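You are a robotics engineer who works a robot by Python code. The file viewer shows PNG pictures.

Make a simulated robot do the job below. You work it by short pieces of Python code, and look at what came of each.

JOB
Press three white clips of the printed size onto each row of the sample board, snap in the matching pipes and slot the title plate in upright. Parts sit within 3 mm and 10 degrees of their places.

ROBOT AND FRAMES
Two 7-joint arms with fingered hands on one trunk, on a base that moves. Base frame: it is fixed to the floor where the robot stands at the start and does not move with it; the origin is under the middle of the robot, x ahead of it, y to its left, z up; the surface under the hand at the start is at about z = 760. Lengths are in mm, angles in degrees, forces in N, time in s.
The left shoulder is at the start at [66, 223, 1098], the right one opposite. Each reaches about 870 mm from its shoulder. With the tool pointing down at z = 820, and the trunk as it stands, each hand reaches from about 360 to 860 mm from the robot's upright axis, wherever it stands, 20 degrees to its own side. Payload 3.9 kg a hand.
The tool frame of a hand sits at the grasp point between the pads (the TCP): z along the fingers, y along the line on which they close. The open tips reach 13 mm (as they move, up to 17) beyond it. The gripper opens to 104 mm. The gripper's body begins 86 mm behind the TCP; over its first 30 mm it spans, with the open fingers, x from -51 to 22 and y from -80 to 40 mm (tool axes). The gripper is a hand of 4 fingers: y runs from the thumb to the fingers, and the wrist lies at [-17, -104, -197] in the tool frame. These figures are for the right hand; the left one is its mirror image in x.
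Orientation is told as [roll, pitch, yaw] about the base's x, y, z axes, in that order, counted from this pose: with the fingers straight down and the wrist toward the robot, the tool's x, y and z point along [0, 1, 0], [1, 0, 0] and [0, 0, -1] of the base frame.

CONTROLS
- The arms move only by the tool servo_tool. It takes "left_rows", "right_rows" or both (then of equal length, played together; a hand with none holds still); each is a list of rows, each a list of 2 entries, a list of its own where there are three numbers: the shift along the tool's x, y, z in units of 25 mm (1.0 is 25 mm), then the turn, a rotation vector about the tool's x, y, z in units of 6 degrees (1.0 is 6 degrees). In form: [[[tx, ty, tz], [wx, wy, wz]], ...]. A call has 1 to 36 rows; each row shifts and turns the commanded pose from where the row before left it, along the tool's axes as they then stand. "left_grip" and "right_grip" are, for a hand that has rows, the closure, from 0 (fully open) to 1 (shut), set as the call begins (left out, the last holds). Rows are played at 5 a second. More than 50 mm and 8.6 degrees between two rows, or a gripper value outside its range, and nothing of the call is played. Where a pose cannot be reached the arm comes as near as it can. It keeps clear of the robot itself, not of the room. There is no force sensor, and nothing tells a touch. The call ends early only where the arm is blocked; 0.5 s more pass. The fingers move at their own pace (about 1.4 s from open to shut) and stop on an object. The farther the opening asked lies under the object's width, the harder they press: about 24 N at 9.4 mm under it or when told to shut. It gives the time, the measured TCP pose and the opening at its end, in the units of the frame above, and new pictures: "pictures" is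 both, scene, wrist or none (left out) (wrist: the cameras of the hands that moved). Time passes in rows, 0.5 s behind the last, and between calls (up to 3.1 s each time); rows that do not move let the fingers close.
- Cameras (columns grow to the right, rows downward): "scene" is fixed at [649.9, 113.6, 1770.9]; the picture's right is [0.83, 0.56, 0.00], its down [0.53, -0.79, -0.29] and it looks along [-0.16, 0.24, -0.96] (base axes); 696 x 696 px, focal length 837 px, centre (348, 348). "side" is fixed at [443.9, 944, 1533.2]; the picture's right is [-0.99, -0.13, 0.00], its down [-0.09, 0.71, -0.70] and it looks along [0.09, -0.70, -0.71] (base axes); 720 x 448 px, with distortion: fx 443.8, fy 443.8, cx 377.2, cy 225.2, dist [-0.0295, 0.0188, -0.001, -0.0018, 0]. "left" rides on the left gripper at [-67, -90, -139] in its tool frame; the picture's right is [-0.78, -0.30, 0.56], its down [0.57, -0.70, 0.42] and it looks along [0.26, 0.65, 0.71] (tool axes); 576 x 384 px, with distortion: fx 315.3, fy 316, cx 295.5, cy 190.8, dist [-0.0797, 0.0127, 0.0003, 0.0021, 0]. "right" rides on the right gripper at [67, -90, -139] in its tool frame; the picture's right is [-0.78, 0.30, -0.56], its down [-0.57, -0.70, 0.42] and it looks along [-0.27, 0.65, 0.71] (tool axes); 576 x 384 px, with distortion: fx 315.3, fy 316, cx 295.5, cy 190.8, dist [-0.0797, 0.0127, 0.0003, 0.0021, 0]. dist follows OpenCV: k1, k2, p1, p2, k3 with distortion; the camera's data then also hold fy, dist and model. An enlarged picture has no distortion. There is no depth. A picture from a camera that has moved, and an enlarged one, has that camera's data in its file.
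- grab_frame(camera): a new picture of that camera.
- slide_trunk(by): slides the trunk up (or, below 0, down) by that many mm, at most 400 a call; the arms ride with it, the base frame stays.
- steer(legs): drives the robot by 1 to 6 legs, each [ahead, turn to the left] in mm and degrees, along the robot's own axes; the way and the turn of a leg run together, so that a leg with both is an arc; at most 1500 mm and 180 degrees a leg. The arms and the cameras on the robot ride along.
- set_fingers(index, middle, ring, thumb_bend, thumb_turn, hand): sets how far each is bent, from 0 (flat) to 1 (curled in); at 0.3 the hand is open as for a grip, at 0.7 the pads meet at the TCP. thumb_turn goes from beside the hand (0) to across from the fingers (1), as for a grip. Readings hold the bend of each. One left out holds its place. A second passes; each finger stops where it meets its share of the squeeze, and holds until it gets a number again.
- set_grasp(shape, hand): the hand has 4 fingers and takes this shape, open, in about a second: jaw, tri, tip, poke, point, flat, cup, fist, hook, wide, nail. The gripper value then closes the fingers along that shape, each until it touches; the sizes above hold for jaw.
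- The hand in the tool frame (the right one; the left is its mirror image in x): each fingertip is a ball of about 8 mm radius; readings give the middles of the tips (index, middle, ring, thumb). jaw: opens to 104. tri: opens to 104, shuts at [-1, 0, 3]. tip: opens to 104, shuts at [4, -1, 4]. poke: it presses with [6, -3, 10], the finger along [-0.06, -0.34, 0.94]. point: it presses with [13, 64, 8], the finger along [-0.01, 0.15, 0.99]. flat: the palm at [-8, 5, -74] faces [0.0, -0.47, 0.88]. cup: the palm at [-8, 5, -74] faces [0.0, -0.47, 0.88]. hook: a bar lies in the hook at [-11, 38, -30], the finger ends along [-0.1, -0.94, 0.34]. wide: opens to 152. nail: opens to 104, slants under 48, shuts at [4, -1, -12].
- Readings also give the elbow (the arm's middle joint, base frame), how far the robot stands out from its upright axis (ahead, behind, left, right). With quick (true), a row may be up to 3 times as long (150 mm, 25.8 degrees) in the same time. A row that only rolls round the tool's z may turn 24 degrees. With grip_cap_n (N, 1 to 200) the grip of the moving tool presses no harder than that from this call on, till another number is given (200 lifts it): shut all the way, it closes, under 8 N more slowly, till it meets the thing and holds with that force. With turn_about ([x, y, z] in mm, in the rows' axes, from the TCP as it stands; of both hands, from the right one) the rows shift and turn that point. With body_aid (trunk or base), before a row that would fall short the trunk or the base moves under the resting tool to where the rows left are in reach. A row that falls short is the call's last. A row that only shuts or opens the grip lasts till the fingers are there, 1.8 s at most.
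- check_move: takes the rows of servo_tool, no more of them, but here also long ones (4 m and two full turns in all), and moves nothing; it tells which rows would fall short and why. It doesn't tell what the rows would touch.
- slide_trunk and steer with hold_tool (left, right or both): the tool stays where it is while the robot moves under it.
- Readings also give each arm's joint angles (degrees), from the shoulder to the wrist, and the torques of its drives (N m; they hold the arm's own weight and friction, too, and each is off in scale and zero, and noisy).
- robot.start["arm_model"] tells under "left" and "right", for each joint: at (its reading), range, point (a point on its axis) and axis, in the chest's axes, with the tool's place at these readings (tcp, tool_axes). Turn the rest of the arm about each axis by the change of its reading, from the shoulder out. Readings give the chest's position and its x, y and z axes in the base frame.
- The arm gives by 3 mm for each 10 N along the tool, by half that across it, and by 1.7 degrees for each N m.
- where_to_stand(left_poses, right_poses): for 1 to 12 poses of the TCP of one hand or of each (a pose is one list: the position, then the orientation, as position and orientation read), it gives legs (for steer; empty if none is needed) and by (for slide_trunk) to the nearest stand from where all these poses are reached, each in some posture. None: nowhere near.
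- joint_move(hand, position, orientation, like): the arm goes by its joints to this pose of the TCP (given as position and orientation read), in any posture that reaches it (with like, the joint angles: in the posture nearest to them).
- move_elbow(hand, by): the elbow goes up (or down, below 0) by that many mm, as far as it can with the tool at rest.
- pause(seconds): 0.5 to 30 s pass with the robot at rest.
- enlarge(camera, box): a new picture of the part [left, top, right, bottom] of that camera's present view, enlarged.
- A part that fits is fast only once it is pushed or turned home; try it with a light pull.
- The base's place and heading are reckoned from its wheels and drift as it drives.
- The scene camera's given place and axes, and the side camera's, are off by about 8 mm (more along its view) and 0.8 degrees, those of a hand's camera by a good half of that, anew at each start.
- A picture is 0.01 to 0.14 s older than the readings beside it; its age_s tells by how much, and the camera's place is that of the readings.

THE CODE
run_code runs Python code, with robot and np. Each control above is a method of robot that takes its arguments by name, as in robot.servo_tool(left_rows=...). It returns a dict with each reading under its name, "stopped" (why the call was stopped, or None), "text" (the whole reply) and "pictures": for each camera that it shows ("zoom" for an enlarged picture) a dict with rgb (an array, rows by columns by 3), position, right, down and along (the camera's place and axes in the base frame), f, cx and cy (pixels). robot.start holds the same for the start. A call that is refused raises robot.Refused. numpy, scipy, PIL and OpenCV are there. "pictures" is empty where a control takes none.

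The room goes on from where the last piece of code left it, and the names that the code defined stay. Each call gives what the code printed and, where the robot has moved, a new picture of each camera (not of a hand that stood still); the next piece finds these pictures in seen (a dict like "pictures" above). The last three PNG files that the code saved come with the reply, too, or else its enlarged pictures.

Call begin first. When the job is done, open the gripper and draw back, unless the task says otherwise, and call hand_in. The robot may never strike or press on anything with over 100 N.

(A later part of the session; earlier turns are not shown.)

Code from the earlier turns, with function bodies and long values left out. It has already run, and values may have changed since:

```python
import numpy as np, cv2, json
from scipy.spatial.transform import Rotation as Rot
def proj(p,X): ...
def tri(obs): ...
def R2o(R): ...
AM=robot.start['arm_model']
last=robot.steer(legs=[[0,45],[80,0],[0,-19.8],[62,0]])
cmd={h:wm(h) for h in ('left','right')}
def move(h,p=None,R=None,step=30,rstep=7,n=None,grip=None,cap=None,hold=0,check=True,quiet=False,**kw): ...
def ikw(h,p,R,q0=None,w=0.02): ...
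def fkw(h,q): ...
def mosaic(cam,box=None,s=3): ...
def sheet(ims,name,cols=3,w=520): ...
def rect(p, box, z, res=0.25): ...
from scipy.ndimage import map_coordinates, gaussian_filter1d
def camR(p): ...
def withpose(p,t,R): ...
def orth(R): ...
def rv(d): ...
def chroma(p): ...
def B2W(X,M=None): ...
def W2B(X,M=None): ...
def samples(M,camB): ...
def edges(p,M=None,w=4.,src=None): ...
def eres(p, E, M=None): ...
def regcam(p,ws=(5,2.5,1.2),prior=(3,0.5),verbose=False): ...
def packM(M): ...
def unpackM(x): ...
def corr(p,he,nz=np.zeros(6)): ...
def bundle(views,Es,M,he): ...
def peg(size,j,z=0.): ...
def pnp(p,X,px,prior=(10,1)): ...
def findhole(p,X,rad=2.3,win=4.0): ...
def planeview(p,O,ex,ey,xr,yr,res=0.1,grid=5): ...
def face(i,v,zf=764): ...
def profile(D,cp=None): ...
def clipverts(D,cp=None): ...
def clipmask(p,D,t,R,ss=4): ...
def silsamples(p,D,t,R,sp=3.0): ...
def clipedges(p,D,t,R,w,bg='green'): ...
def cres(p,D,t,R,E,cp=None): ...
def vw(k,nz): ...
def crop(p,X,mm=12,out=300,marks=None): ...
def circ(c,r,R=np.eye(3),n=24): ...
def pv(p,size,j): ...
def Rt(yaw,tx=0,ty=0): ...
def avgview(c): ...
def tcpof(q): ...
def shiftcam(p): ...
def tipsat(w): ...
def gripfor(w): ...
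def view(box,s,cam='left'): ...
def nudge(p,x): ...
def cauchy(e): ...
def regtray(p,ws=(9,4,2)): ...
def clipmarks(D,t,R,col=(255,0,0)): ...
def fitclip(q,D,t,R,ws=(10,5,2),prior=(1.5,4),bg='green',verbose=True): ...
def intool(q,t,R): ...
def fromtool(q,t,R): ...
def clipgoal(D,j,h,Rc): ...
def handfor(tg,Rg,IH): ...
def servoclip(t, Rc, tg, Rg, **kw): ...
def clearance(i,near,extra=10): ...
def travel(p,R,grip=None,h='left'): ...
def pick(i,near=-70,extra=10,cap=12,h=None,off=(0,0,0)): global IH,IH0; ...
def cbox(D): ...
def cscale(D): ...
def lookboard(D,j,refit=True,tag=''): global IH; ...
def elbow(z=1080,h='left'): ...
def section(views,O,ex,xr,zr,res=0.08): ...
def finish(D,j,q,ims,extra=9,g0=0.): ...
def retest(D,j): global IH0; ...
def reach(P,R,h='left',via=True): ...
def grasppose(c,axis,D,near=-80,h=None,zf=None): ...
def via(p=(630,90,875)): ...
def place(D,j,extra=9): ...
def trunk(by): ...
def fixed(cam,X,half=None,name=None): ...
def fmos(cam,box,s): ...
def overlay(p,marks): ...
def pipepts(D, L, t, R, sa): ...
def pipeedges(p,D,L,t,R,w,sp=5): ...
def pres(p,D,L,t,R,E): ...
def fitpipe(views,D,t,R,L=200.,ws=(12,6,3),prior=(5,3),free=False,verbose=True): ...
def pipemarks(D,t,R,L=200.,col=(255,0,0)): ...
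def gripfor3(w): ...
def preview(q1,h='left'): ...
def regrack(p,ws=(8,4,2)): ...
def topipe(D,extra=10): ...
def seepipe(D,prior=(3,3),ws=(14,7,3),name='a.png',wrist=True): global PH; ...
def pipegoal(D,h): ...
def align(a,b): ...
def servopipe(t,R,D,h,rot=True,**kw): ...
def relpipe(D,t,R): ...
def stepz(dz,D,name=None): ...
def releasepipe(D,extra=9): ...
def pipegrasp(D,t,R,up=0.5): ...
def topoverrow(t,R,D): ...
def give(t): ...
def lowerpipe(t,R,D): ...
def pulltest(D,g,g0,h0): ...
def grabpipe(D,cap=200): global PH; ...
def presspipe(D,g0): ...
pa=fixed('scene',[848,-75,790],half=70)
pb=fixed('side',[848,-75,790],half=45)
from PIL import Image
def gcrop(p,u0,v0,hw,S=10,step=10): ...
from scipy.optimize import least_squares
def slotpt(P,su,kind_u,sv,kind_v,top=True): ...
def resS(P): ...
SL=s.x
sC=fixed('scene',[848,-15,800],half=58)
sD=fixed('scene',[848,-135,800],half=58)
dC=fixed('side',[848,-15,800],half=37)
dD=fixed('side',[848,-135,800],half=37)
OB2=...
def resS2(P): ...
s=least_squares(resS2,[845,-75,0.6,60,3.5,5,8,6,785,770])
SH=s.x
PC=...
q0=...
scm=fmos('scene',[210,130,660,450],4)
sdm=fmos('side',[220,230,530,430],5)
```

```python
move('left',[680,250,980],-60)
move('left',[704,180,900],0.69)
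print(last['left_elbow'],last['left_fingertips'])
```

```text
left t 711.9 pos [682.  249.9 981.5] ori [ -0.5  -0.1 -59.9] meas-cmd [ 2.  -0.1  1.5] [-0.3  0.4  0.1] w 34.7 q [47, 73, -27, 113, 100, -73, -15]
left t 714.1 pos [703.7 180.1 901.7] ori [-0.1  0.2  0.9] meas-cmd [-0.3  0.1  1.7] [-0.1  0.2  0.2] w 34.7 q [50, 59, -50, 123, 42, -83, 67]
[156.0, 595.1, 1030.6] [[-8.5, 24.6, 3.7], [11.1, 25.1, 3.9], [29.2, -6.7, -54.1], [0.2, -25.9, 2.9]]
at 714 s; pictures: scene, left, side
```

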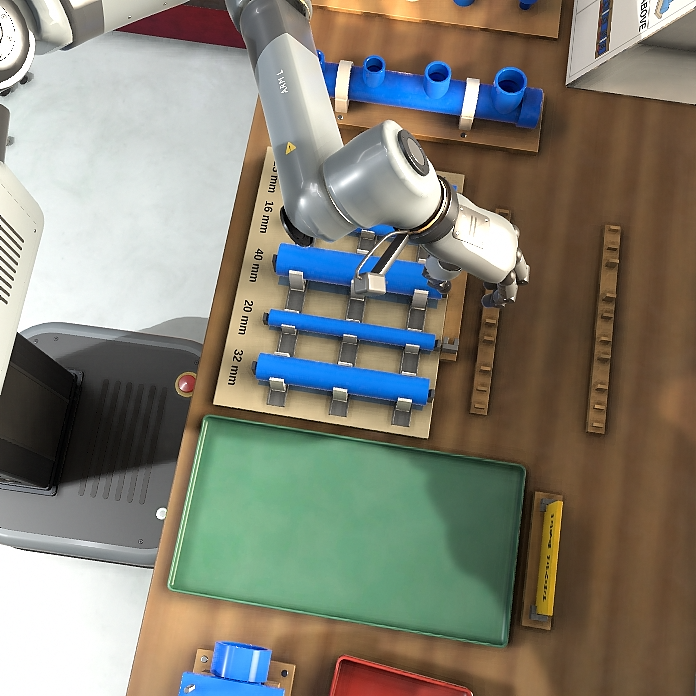

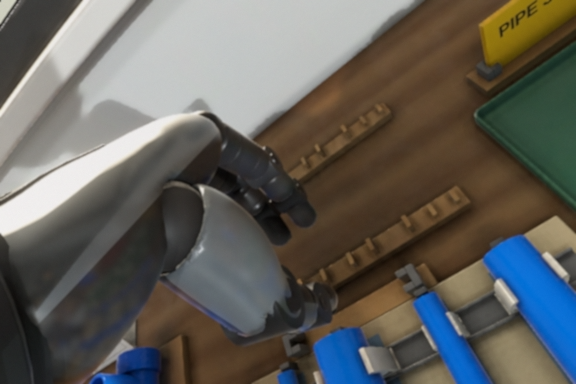

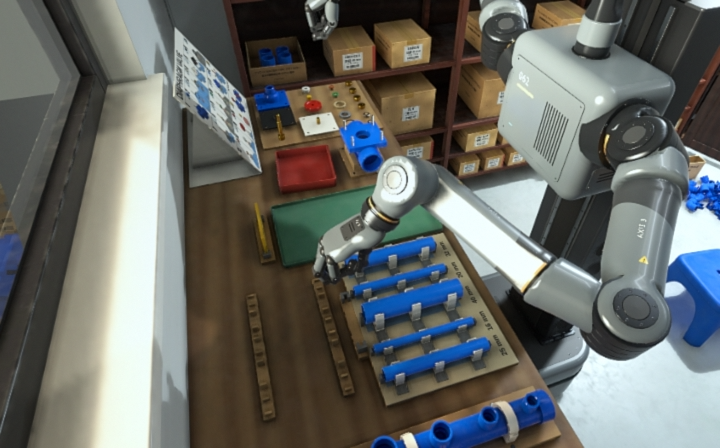

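```python
elbow(1080)
move('left',[790,20,915],0.65)
move('left',[843.8,-107.8,870],0.65,grip=gripfor3(32))
print(last['left_elbow'],last['left_fingertips'])
q1=view([200,100,576,384],1.8)
print(tcpof(q1)[0],R2o(tcpof(q1)[1]))
def platebox(t,R,L=120.,H=60.,T=6.):
    # t: centre of plate; R cols: x normal(u), y along length, z up
    c=lambda a,b,d:t+R@np.array([a*T/2,b*L/2,d*H/2])
    M=[]
    for a in (-1,1): M.append((np.array([c(a,-1,-1),c(a,1,-1),c(a,1,1),c(a,-1,1),c(a,-1,-1)]),(255,0,0)))
    for b in (-1,1):
        for d in (-1,1): M.append((np.array([c(-1,b,d),c(1,b,d)]),(255,0,0)))
    return M
def Rz(y): return rv([0,0,y])
PL0=(np.array([843.8,-77.75,800.2]),Rz(0.66))
Image.fromarray(overlay(q1,platebox(*PL0))).save('pl1.png')
```

```text
left t 714.9 pos [703.8 180.1 901.7] ori [0.1 0.4 0.8] meas-cmd [-0.2  0.1  1.7] [0.1 0.4 0.1] w 34.7 q [60, 66, -62, 124, 47, -76, 74]
elbow [155.6, 604.1, 1081.1]
left t 716.8 pos [793.3  21.2 915.4] ori [0.  0.4 0.8] meas-cmd [3.3 1.2 0.4] [-0.   0.4  0.1] w 34.7 q [76, 32, -69, 90, 47, -79, 74]
left t 718.8 pos [ 846.2 -105.6  870.4] ori [-0.1  0.3  0.8] meas-cmd [2.4 2.2 0.4] [-0.1  0.3  0.2] w 32.7 q [86, -2, -75, 41, 51, -66, 67]
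[375.0, 343.7, 1073.8] [[-9.4, 23.9, 3.7], [10.4, 23.5, 4.1], [29.2, -6.7, -54.1], [0.6, -25.4, 3.3]]
[ 846.94 -105.98  870.17] [-0.08  0.28  0.78]
at 719 s; pictures: scene, left, side, pl1.png
```

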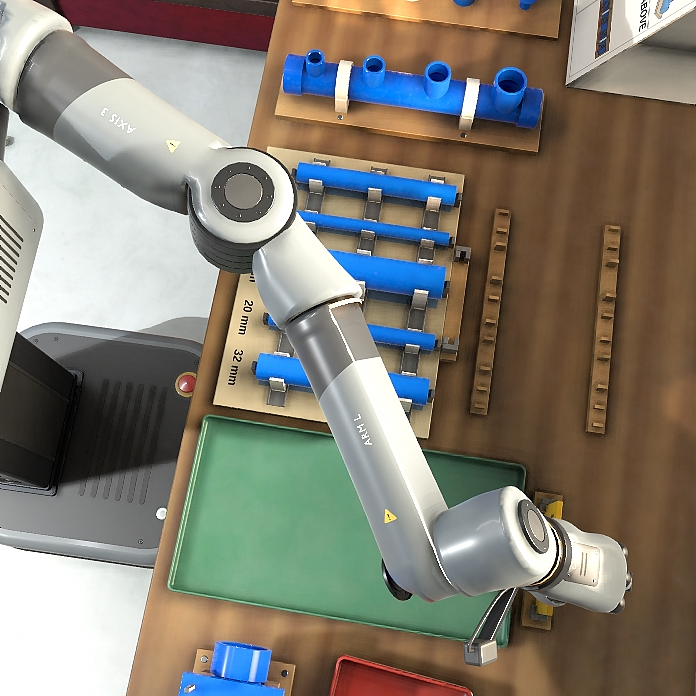

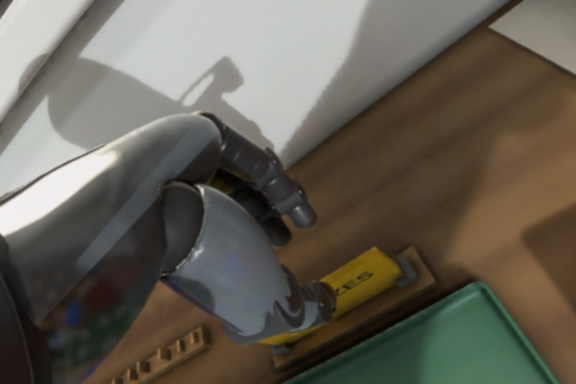

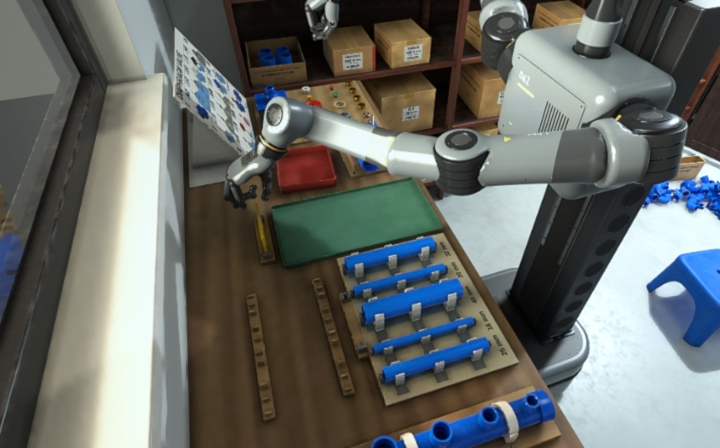

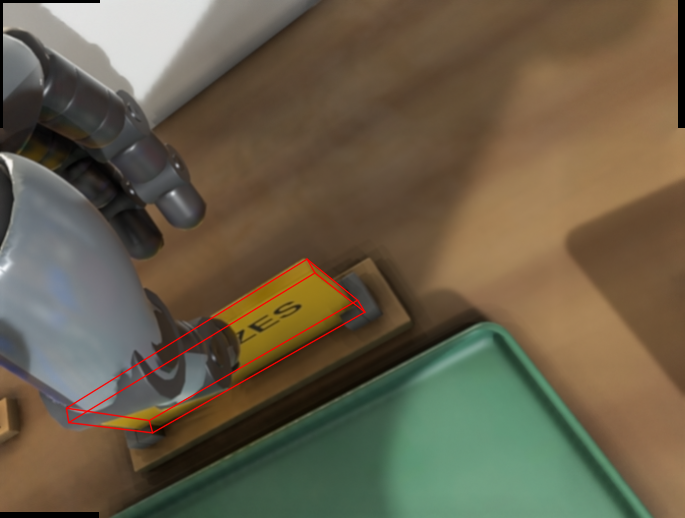

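```python
import itertools
def boxedges(p,t,R,dim,sp=1.5):
    h=np.array(dim)/2;c=R.T@(p['position']-t);S=[]
    for ax in range(3):
        o=[k for k in range(3) if k!=ax]
        for s0,s1 in itertools.product((-1,1),(-1,1)):
            f0=c[o[0]]*s0>h[o[0]];f1=c[o[1]]*s1>h[o[1]]
            if f0==f1: continue
            n=max(3,int((dim[ax]-2)/ (sp if dim[ax]>10 else 0.6)))
            for s in np.linspace(-1,1,n)*(1-1.0/h[ax]):
                x=np.zeros(3);x[ax]=s;x[o[0]]=s0;x[o[1]]=s1;S.append((*x,ax))
    return np.array(S)
def boxpts(t,R,dim,S): return t+(S[:,:3]*np.array(dim)/2)@R.T
def yedges(p,t,R,dim,w):
    S=boxedges(p,t,R,dim);X=boxpts(t,R,dim,S);P0=proj(p,X);d=proj(p,X+R.T[S[:,3].astype(int)]*0.5)-P0
    d/=np.linalg.norm(d,axis=1)[:,None];N=np.c_[d[:,1],-d[:,0]];N*=np.sign(((P0-proj(p,t))*N).sum(1))[:,None]
    if 'sm' not in p or p['sm'].shape!=p['rgb'].shape: p['sm']=cv2.GaussianBlur(p['rgb'].astype(np.float32),(0,0),0.6)
    ts=np.arange(-w-4,w+4.01,0.25);q=P0[:,None]+ts[None,:,None]*N[:,None,:]
    c=np.stack([map_coordinates(p['sm'][...,k],[q[...,1]-.5,q[...,0]-.5],order=1,cval=0) for k in range(3)],-1);out=[]
    for k in range(len(S)):
        if c[k].sum(1).min()<5: continue
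        y=(c[k,:,1]-c[k,:,2])/(c[k,:,1]+c[k,:,2]+6);yy=c[k,:,1]-c[k,:,2]
        g=-np.gradient(gaussian_filter1d(yy,3));i=16+np.argmax(g[16:-16])
        hi,lo=y[i-13:i-8].mean(),y[i+9:i+14].mean()
        if hi<0.48 or lo>0.42 or hi-lo<0.2: continue
        a=yy[i-13:i-8].mean();b=yy[i+9:i+14].mean();seg=yy[i-9:i+10]-(a+b)/2;z=np.where((seg[:-1]>0)&(seg[1:]<=0))[0]
        if len(z)!=1: continue
        tt=ts[i-9+z[0]]+0.25*seg[z[0]]/(seg[z[0]]-seg[z[0]+1]);out.append((*S[k],*(P0[k]+tt*N[k]),*N[k]))
    return np.array(out).reshape(-1,8)
def yres(p,t,R,dim,E): return ((proj(p,boxpts(t,R,dim,E))-E[:,4:6])*E[:,6:8]).sum(1)
PD=np.array([6.,120.,60.])
def fitplate(views,t,R,ws=(12,6,3),prior=(5,3),free=False,verbose=True,dim=None):
    dim=PD if dim is None else dim
    x=np.zeros(9);pose=lambda x:(t+R@x[:3],R@rv(x[3:6]),dim+x[6:])
    for w in ws:
        O=[(p,yedges(p,*pose(x),w)) for p in views];O=[(p,E) for p,E in O if len(E)>5]
        s=least_squares(lambda x:np.concatenate([cauchy(yres(p,*pose(x),E)/(0.2*w))*0.5 for p,E in O]+[x[:3]/prior[0],x[3:6]/prior[1],x[6:]/(3 if free else 0.01)]),x);x=s.x
    sd=np.sqrt(np.diag(np.linalg.inv(s.jac.T@s.jac)))
    if verbose: print('plate fit',[(np.bincount(E[:,3].astype(int),minlength=3).tolist(),float(np.median(abs(yres(p,*pose(x),E))).round(2))) for p,E in O],'dx',x.round(2),'sd',sd[:6].round(2))
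    return pose(x)
def pstr(t,R): return f"{t.round(2)} rot {Rot.from_matrix(R).as_rotvec(degrees=True).round(2)}"
t,R,dm=fitplate([sC,sD,dC,dD,pa,pb],*PL0,free=True); print(pstr(t,R),dm.round(2))
t1,R1,dm1=fitplate([sC,sD,pa],t,R,free=True,prior=(0.3,0.2),dim=dm); print(pstr(t1,R1),dm1.round(2))
t1,R1,dm1=fitplate([dC,dD,pb],t,R,free=True,prior=(0.3,0.2),dim=dm); print(pstr(t1,R1),dm1.round(2))
sheet([overlay(p,platebox(t,R,dm[1],dm[2],dm[0])) for p in (pa,sD,dC,dD)],'pl1.png',2,700)
```

```text
plate fit [([6, 44, 34], 0.09), ([4, 75, 34], 0.11), ([0, 28, 29], 0.35), ([0, 69, 11], 0.08), ([10, 138, 71], 0.09), ([0, 80, 41], 0.28)] dx [ 0.16 -0.02 -1.66  0.    0.01  0.03 -0.05 -0.4  -1.88] sd [0.05 0.03 0.24 0.08 0.12 0.03]
[843.96 -77.76 798.54] rot [0.   0.01 0.69] [  5.95 119.6   58.12]
plate fit [([5, 44, 34], 0.06), ([2, 77, 35], 0.11), ([8, 140, 71], 0.09)] dx [-0.02  0.07  0.   -0.   -0.09 -0.01 -0.55  0.17  2.89] sd [0.07 0.04 0.29 0.08 0.16 0.03]
[843.95 -77.69 798.54] rot [-0.   -0.08  0.68] [  5.39 119.76  61.01]
plate fit [([0, 53, 29], 0.19), ([3, 89, 9], 0.13), ([0, 100, 41], 0.34)] dx [ 1.25 -0.1   0.17 -0.01 -0.04  0.02 -2.6   1.76  2.72] sd [0.03 0.3  0.29 0.2  0.14 0.04]
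[845.21 -77.85 798.72] rot [-0.01 -0.03  0.71] [  3.35 121.36  60.84]
at 719 s; pictures: pl1.png
```

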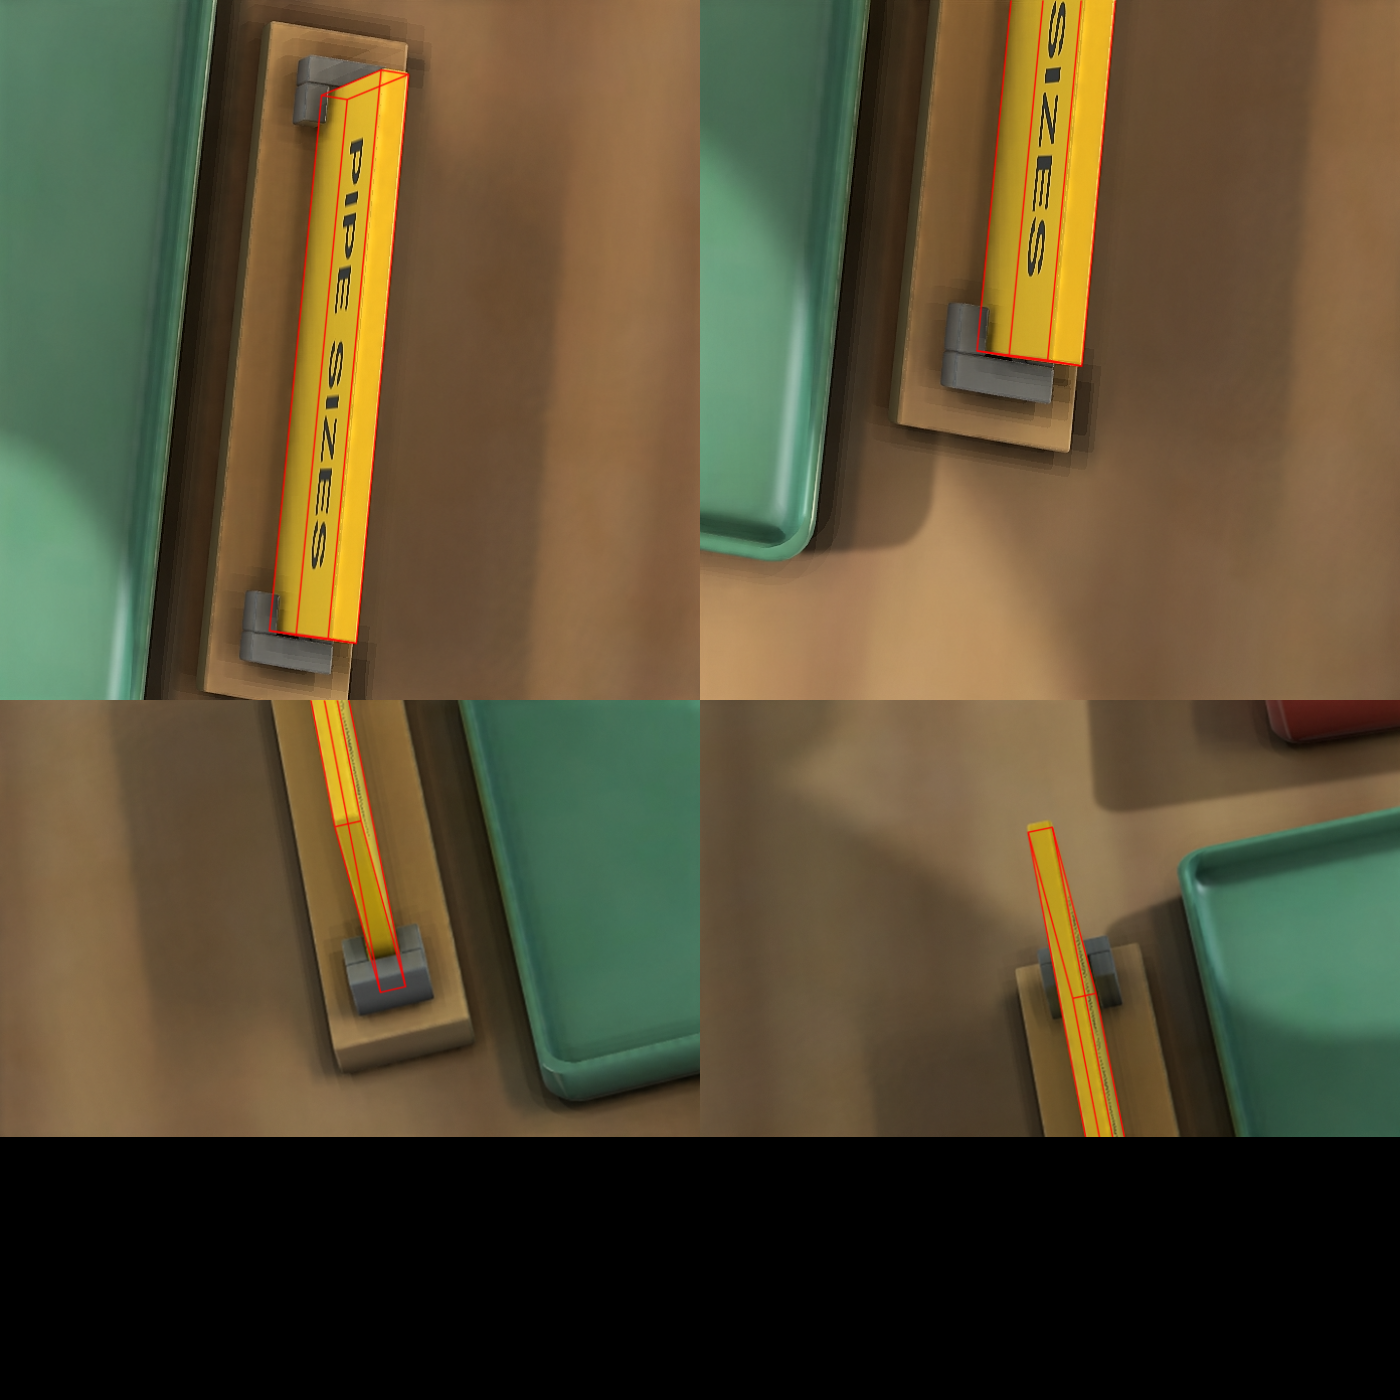

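```python
PD=np.array([5.7,119.7,59.8])
def fitplate(views,t,R,ws=(12,6,3),prior=(5,3),verbose=True,shift=0.25):
    dim=PD;cams=sorted(set(p['cam'] for p in views));x=np.zeros(6+2*len(cams));pose=lambda x:(t+R@x[:3],R@rv(x[3:6]),dim)
    def res(p,E,x):
        k=6+2*cams.index(p['cam']);sc=p['f']/((t-p['position'])@p['along'])
        return yres(p,*pose(x),E)+(E[:,6:8]@x[k:k+2])*sc
    def wt(E):
        key=[tuple(np.where(np.arange(3)==e[3],0,e[:3])) for e in E];return np.array([min(1,np.sqrt(10/key.count(k))) for k in key])
    for w in ws:
        O=[(p,yedges(p,*pose(x),w)) for p in views];O=[(p,E,wt(E)) for p,E in O if len(E)>5]
        s=least_squares(lambda x:np.concatenate([cauchy(res(p,E,x)/(0.25*w))*W for p,E,W in O]+[x[:3]/prior[0],x[3:6]/prior[1],x[6:]/shift]),x);x=s.x
    sd=np.sqrt(np.diag(np.linalg.inv(s.jac.T@s.jac)))
    if verbose: print('plate fit',[(np.bincount(E[:,3].astype(int),minlength=3).tolist(),float(np.median(abs(res(p,E,x))).round(2))) for p,E,W in O],'dx',x.round(2),'sd',sd[:6].round(2))
    return pose(x)[:2]
t,R=fitplate([sC,sD,dC,dD,pa,pb],*PL0); print(pstr(t,R)); PL0=(t,R)
move('left',[841.7,-109.8,840],0.6,step=15)
move('left',[841.7,-109.8,818],step=10)
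q1=view([200,130,520,384],2.0)
t2,R2=fitplate([q1],*PL0,ws=(10,5,2.5),prior=(2,0.4),shift=0.01); PLH=intool(q1,t2,R2)
print('tcp',tcpof(q1)[0],'plate',pstr(t2,R2),'in hand',PLH[0].round(2),PLH[1].round(3))
print(last['left_fingertips'],last['left_joint torques'])
dE=fixed('side',[844,-108,820],half=45)
sheet([overlay(q1,platebox(t2,R2)),overlay(dE,platebox(*PL0))],'pl1.png',2,700)
```

```text
plate fit [([6, 45, 35], 0.31), ([4, 76, 37], 0.13), ([0, 28, 31], 0.11), ([6, 72, 12], 0.23), ([10, 135, 72], 0.18), ([0, 80, 39], 0.44)] dx [ 0.05 -0.08 -0.72 -0.01 -0.09 -0.04 -0.08 -0.11 -0.21 -0.33] sd [0.17 0.23 0.31 0.08 0.04 0.02]
[843.85 -77.82 799.48] rot [-0.01 -0.09  0.62]
left t 719.8 pos [ 844.  -111.   840.2] ori [-0.1  0.3  0.8] meas-cmd [ 2.3 -1.2  0.2] [-0.1  0.3  0.2] w 32.7 q [87, -3, -82, 39, 56, -61, 69]
left t 720.9 pos [ 842.9 -110.6  818.4] ori [-0.1  0.3  0.8] meas-cmd [ 1.2 -0.8  0.4] [-0.1  0.3  0.2] w 32.7 q [88, -5, -90, 36, 61, -57, 71]
plate fit [([0, 15, 41], 0.06)] dx [-0.3   0.91 -0.13 -0.08  0.1   0.05 -0.    0.  ] sd [0.43 0.3  0.87 0.25 0.32 0.26]
tcp [ 842.85 -110.24  818.35] plate [843.55 -76.92 799.34] rot [-0.09  0.01  0.67] in hand [33.33  1.23 18.98] [[-0.    1.    0.  ]
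 [ 1.    0.   -0.01]
 [-0.01  0.   -1.  ]]
[[-9.4, 23.9, 3.7], [10.4, 23.5, 4.1], [29.2, -6.7, -54.1], [0.6, -25.4, 3.3]] [15.54, 4.08, 6.54, -1.46, -1.56, 0.32, 0.15]
at 721 s; pictures: scene, left, side, pl1.png
```

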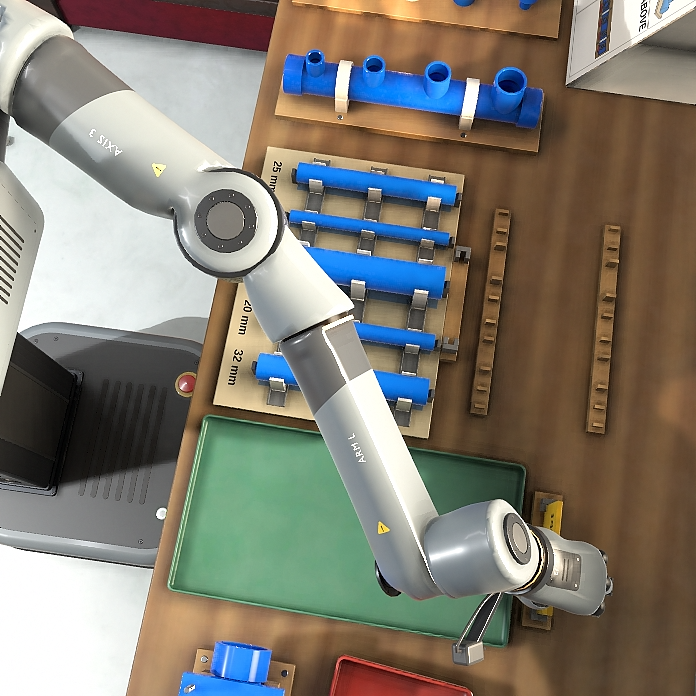

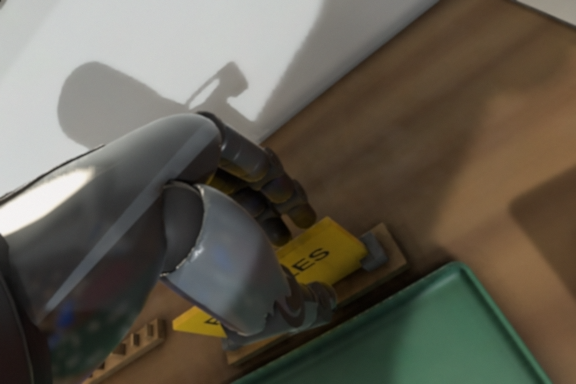

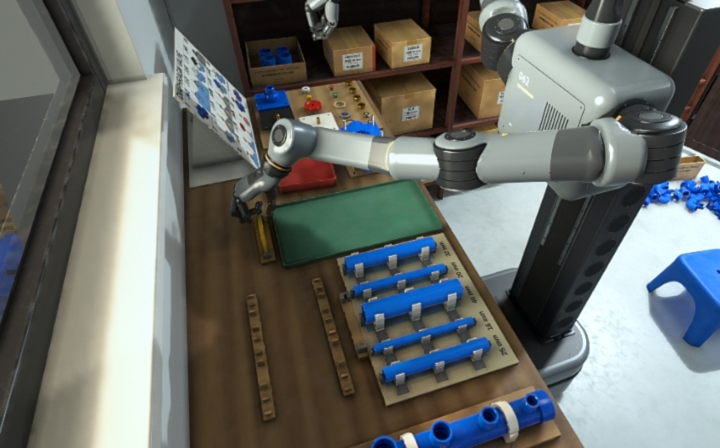

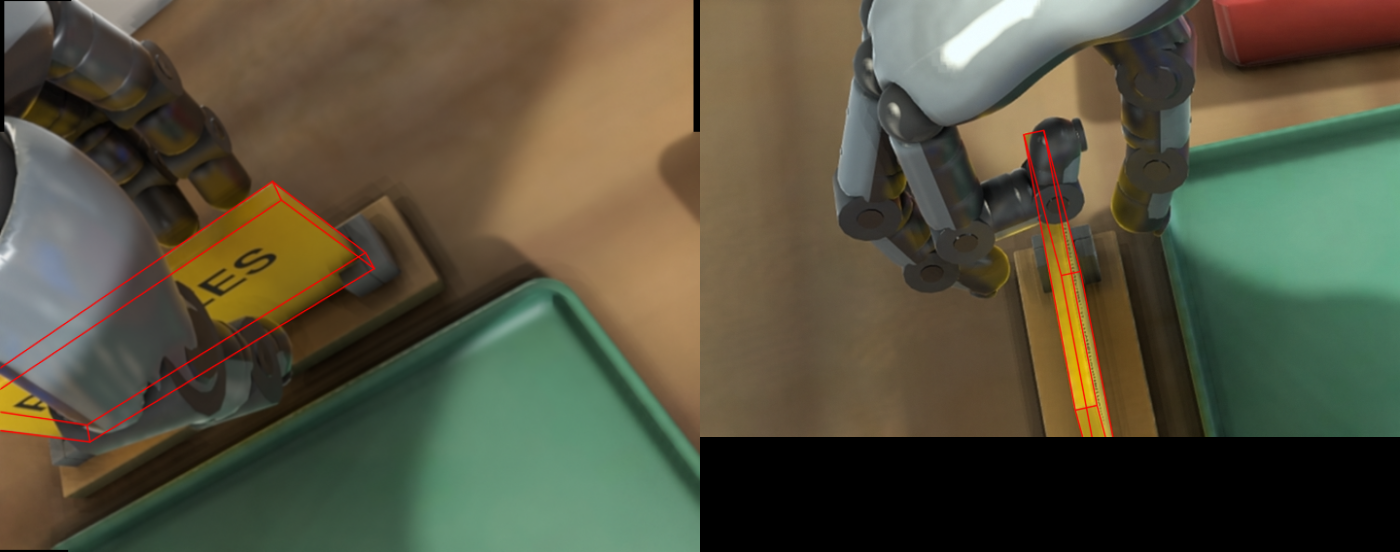

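```python
move('left',cmd['left'][0]+[1.5,1.5,0],grip=gripfor3(15),hold=2)
print(last['left_fingertips'])
move('left',grip=1.0,cap=200,hold=5)
print(last['left_fingertips'],last['left_joint torques'])
q1=view([130,130,480,384],1.9)
t2,R2=fitplate([q1],*PL0,ws=(10,5,2.5),prior=(2,2),shift=0.01); PLH=intool(q1,t2,R2)
print('tcp',tcpof(q1)[0],'plate',pstr(t2,R2),'in hand',PLH[0].round(2),PLH[1].round(3))
dE=fixed('side',[844,-70,810],half=45)
t3,R3=fitplate([dE],*PL0,ws=(8,4,2),prior=(1,2),shift=0.01);print(pstr(t3,R3))
sheet([overlay(q1,platebox(t2,R2)),overlay(dE,platebox(*PL0))],'pl1.png',2,700)
```

```text
left t 721.9 pos [ 845.5 -108.3  819.3] ori [-0.1  0.3  0.8] meas-cmd [2.3 0.  1.3] [-0.1  0.3  0.2] w 18.4 q [88, -5, -91, 36, 63, -56, 71]
[[-8.3, 13.9, 4.5], [10.6, 13.9, 2.9], [29.6, -6.6, -54.6], [-0.5, -17.4, 2.3]]
left t 724.2 pos [ 845.2 -107.9  819.6] ori [-0.1  0.2  0.6] meas-cmd [2.  0.4 1.6] [-0.1  0.2  0. ] w 2.1 q [88, -4, -91, 37, 62, -57, 72]
[[-6.8, 7.2, 4.8], [11.7, 6.9, 2.7], [30.3, -4.9, -62.8], [-0.7, -9.3, 2.5]] [15.69, 3.29, 6.78, -1.58, -1.27, 0.24, 0.19]
plate fit [([0, 44, 58], 0.07)] dx [ 0.08  1.1   0.85 -0.4  -0.3   0.1  -0.   -0.  ] sd [0.31 0.23 0.56 0.22 0.12 0.19]
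tcp [ 845.12 -108.2   819.34] plate [843.92 -76.72 800.33] rot [-0.41 -0.4   0.72] in hand [31.51 -0.79 18.98] [[ 0.    1.    0.01]
 [ 1.   -0.   -0.01]
 [-0.01  0.01 -1.  ]]
plate fit [([0, 84, 36], 0.38)] dx [ 0.66 -0.22  0.25  0.08 -1.91  0.24 -0.   -0.  ] sd [0.05 0.99 0.99 1.86 0.1  0.07]
[844.52 -78.04 799.73] rot [ 0.08 -2.    0.87]
at 724 s; pictures: scene, left, side, pl1.png
```

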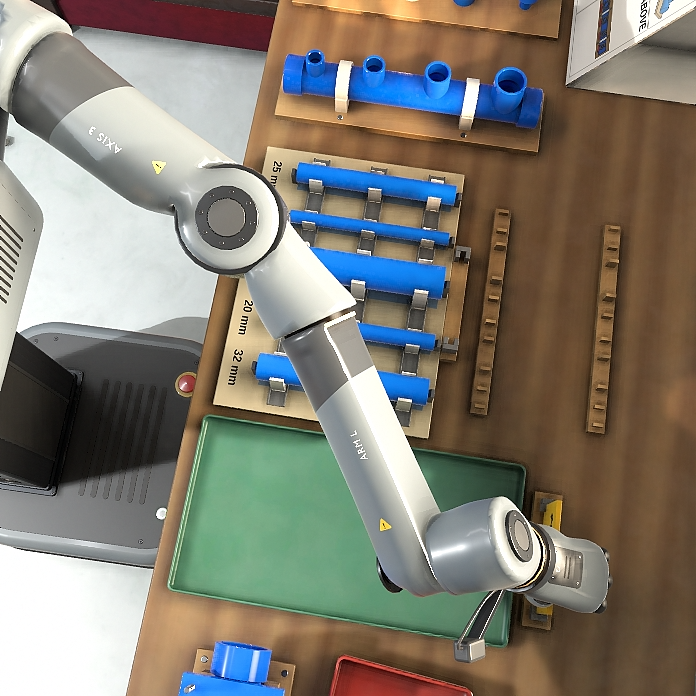

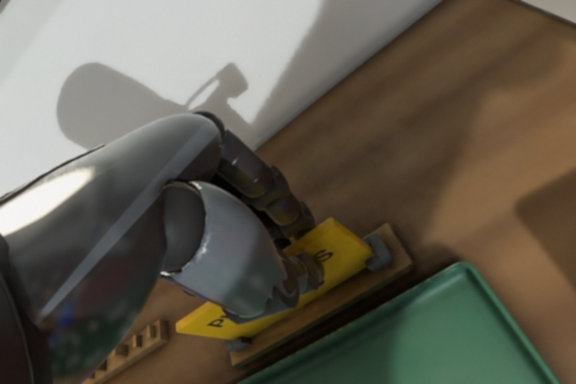

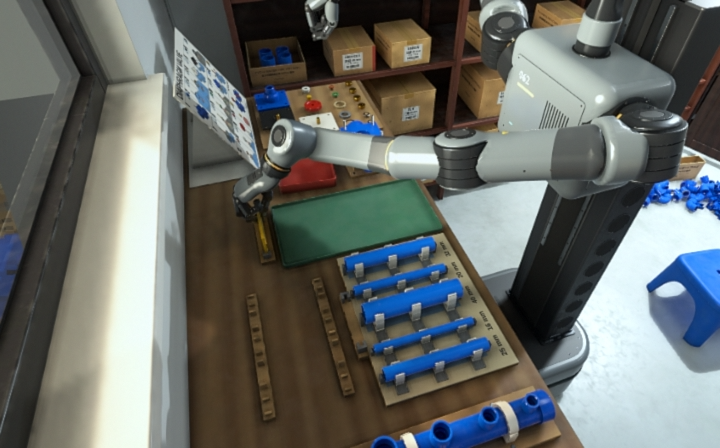

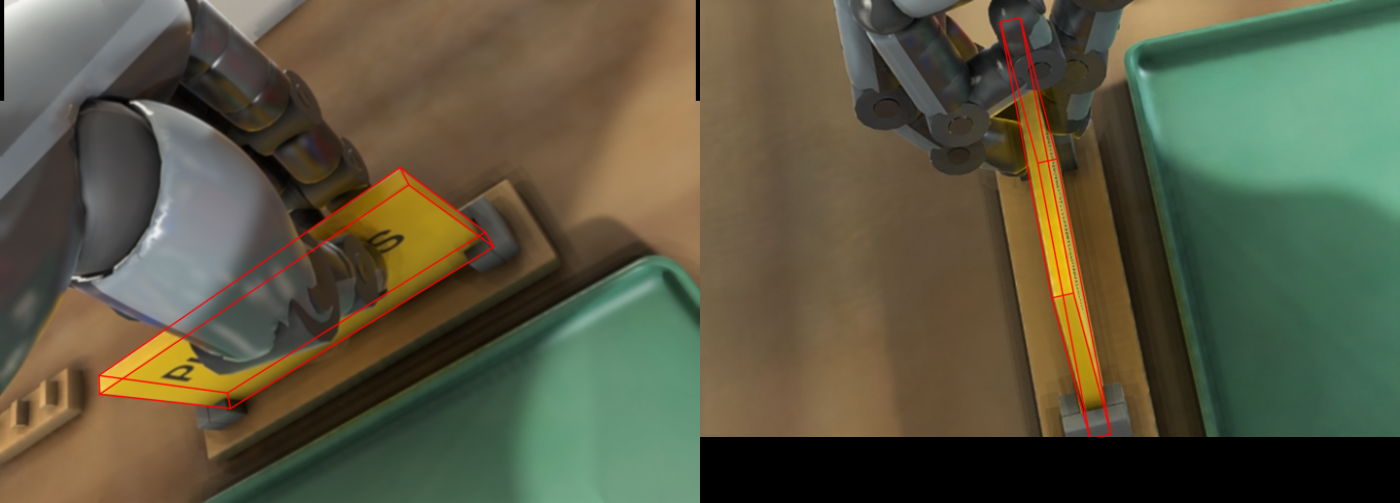

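```python
p0=cmd['left'][0].copy()
for dz,st in ((4,1.5),(10,2),(20,3)):
    move('left',p0+[0,0,dz],step=st); print(last['left_joint torques'],last['left_fingertips'])
q1=view([130,130,480,384],1.9)
t2,R2=fitplate([q1],*fromtool(q1,*PLH),ws=(14,7,3),prior=(3,3),shift=0.01); PLH=intool(q1,t2,R2)
print('tcp',tcpof(q1)[0],'plate',pstr(t2,R2),'in hand',PLH[0].round(2),PLH[1].round(3))
dE=fixed('side',t2,half=55)
sheet([overlay(q1,platebox(t2,R2)),overlay(dE,platebox(t2,R2))],'pl1.png',2,700)
```

```text
left t 725.1 pos [ 844.  -108.5  821.1] ori [-0.1  0.2  0.6] meas-cmd [ 0.8 -0.2 -0.9] [-0.1  0.2  0. ] w 2.1 q [90, -3, -94, 39, 65, -56, 73]
[16.32, 3.58, 7.6, -1.56, -1.31, 0.19, 0.18] [[-6.8, 7.2, 4.8], [11.4, 6.7, 4.2], [30.3, -4.9, -62.8], [-0.7, -9.3, 2.5]]
left t 726.1 pos [ 843.9 -107.6  829.5] ori [-0.1  0.2  0.6] meas-cmd [0.7 0.7 1.5] [-0.1  0.2  0. ] w 2.1 q [90, -3, -94, 40, 65, -57, 73]
[15.91, 4.01, 7.24, -1.79, -1.33, 0.21, 0.27] [[-6.8, 7.2, 4.8], [10.8, 7.6, 2.7], [30.3, -4.9, -62.8], [-0.7, -9.3, 2.5]]
left t 727.1 pos [ 844.6 -109.8  838. ] ori [-0.2  0.3  0.8] meas-cmd [ 1.4 -1.5  0. ] [-0.2  0.3  0.2] w 2.3 q [91, -2, -93, 40, 65, -58, 72]
[16.34, 3.84, 7.03, -2.68, -1.47, 0.36, 0.07] [[-6.8, 7.2, 4.8], [10.8, 7.6, 2.7], [30.3, -4.9, -62.8], [-0.7, -9.3, 2.5]]
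plate fit [([9, 93, 70], 0.04)] dx [-1.26 -0.03  0.4   0.11  2.53  0.65  0.    0.  ] sd [0.13 0.11 0.22 0.17 0.13 0.11]
tcp [ 845.11 -109.48  838.3 ] plate [842.53 -78.09 819.63] rot [-0.42  2.27  1.5 ] in hand [31.48 -2.06 18.59] [[ 0.01  1.    0.  ]
 [ 1.   -0.01  0.03]
 [ 0.03  0.   -1.  ]]
at 727 s; pictures: scene, left, side, pl1.png
```

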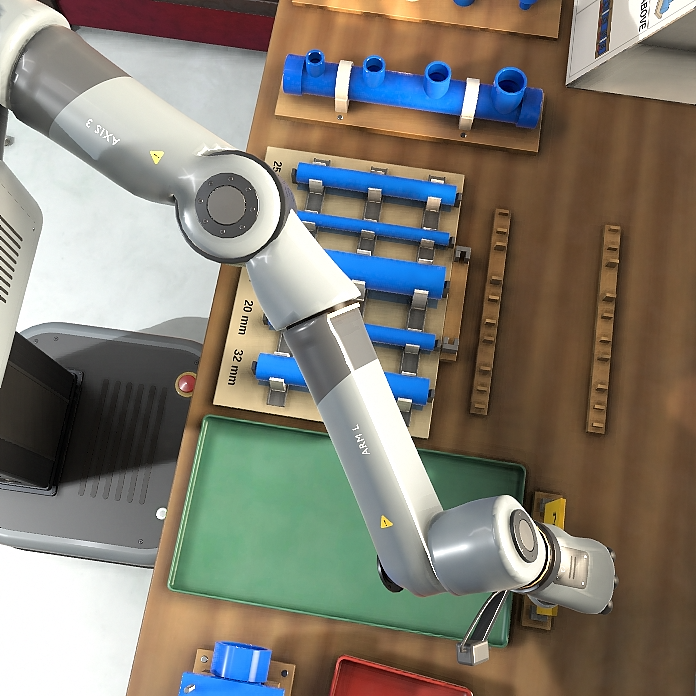

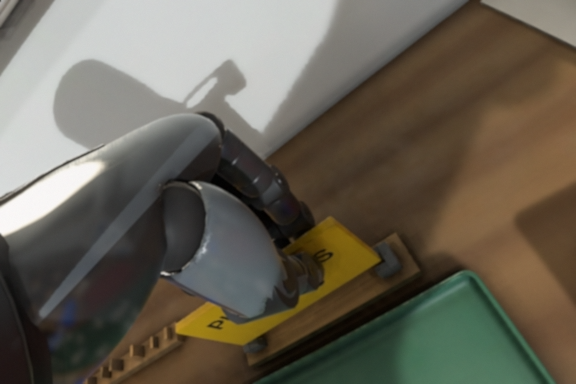

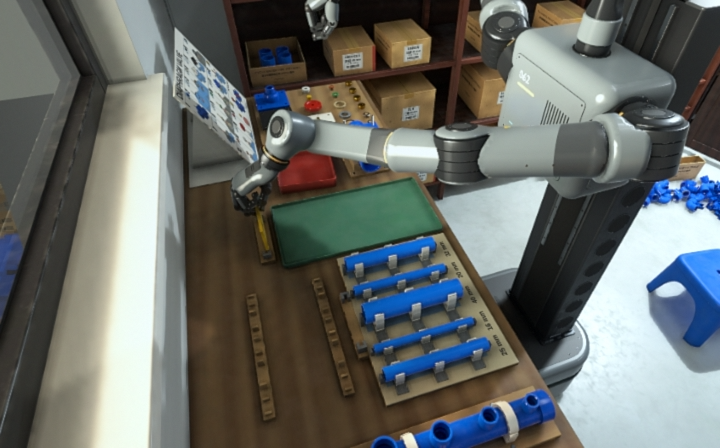

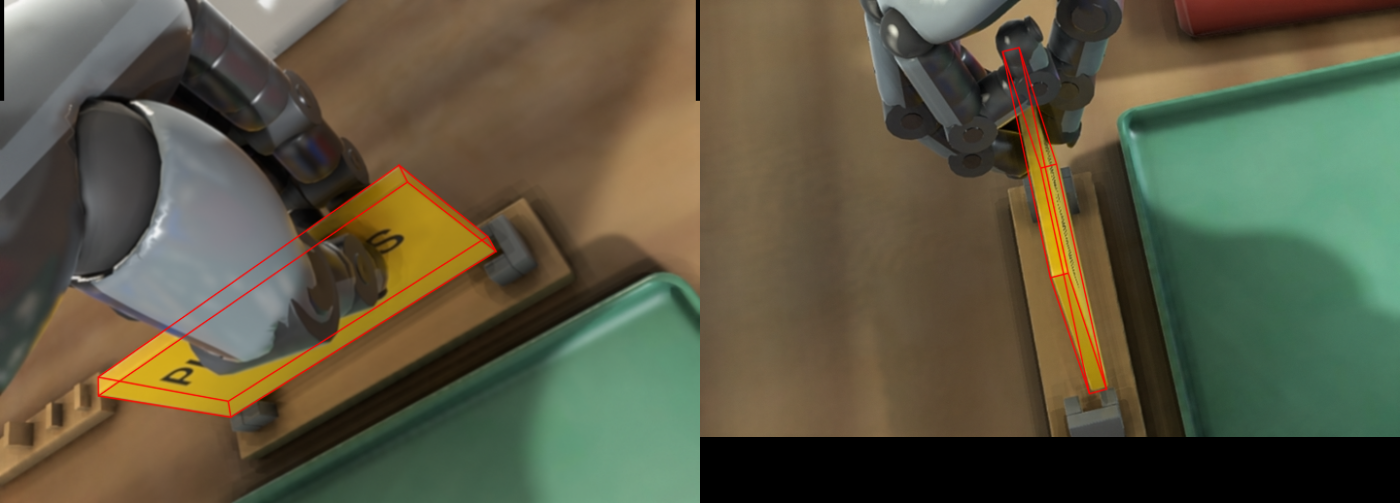

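```python
move('left',[843.2,-108.3,905],step=15)
RS=Rz(0.68)
def plategoal(h): return np.array([SL[0],SL[1],772+30+h]),RS
def handfor(t,R): 
    Rh=R@PLH[1].T; return t-Rh@PLH[0],Rh
ph,Rh=handfor(*plategoal(80)); print(ph,R2o(Rh))
move('left',[770,60,905],Rh,step=20)
move('left',ph-[0,0,1.5],Rh,step=20)
print(last['left_elbow'])
def relplate(t,R):
    tg,Rg=plategoal(0);e=np.array([(t+R@[0,s*60,-30]-(tg+Rg@[0,s*60,-30]))@Rg for s in (-1,1)])
    print('  bottom corners (across,along,height) -v:',e[0].round(2),'+v:',e[1].round(2),'rot',Rot.from_matrix(Rg.T@R).as_rotvec(degrees=True).round(2));return e
def seeplate(name='pl1.png',prior=(2,1.5)):
    global PLH
    q=view([130,130,480,384],1.9)
    t2,R2=fitplate([q],*fromtool(q,*PLH),ws=(10,5,2.5),prior=(1.5,1.5),shift=0.01,verbose=False); PLH=intool(q,t2,R2)
    V=[fixed('scene',t2+[0,-30,0],half=58),fixed('side',t2+[0,20,-15],half=45)]
    print('in hand',PLH[0].round(2),Rot.from_matrix(PLH[1].T@np.array([[0,1,0],[1,0,0],[0,0,-1.]])).as_rotvec(degrees=True).round(2),'tq',last['left_joint torques'][:4]);print('wrist+kin:');relplate(t2,R2)
    t,R=fitplate(V,t2,R2,ws=(14,7,3),prior=prior,shift=0.2);relplate(t,R)
    if name: sheet([overlay(v,platebox(t,R)) for v in V]+[overlay(q,platebox(t2,R2))],name,2,700)
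    return t,R,q,V,t2,R2
t,R,q,V,t2,R2=seeplate()
```

```text
left t 728.5 pos [ 843.7 -110.6  904.8] ori [-0.2  0.3  0.8] meas-cmd [ 0.5 -2.3 -0.2] [-0.2  0.3  0.2] w 2.3 q [98, 3, -92, 46, 71, -62, 71]
[704.79 178.89 900.51] [ 0.25 -1.94 -0.06]
left t 731.0 pos [772.3  61.2 906.7] ori [ 0.1 -1.7 -0. ] meas-cmd [2.3 1.2 1.7] [-0.2  0.2  0.1] w 2.3 q [92, 47, -93, 104, 55, -64, 87]
left t 732.9 pos [708.4 178.1 901.1] ori [ 0.1 -1.7 -0. ] meas-cmd [ 3.6 -0.7  2.1] [-0.2  0.2  0.1] w 2.3 q [89, 73, -96, 126, 50, -60, 86]
[160.1, 598.9, 1178.6]
in hand [31.38 -3.01 18.45] [ 0.05 -2.38 -2.35] tq [12.19, 2.66, 12.74, -1.52]
wrist+kin:
  bottom corners (across,along,height) -v: [ 3.73 -0.37 80.28] +v: [ 0.34 -0.42 80.45] rot [0.07 0.7  1.62]
plate fit [([0, 11, 20], 0.09), ([6, 24, 33], 0.22)] dx [-0.69 -0.45 -1.49 -1.98  0.81 -0.24 -0.06 -0.02 -0.07  0.01] sd [0.15 0.25 0.42 0.45 0.09 0.07]
  bottom corners (across,along,height) -v: [ 2.42 -1.85 80.91] +v: [-0.53 -1.96 76.92] rot [-1.92  1.47  1.39]
at 733 s; pictures: scene, left, side, pl1.png
```

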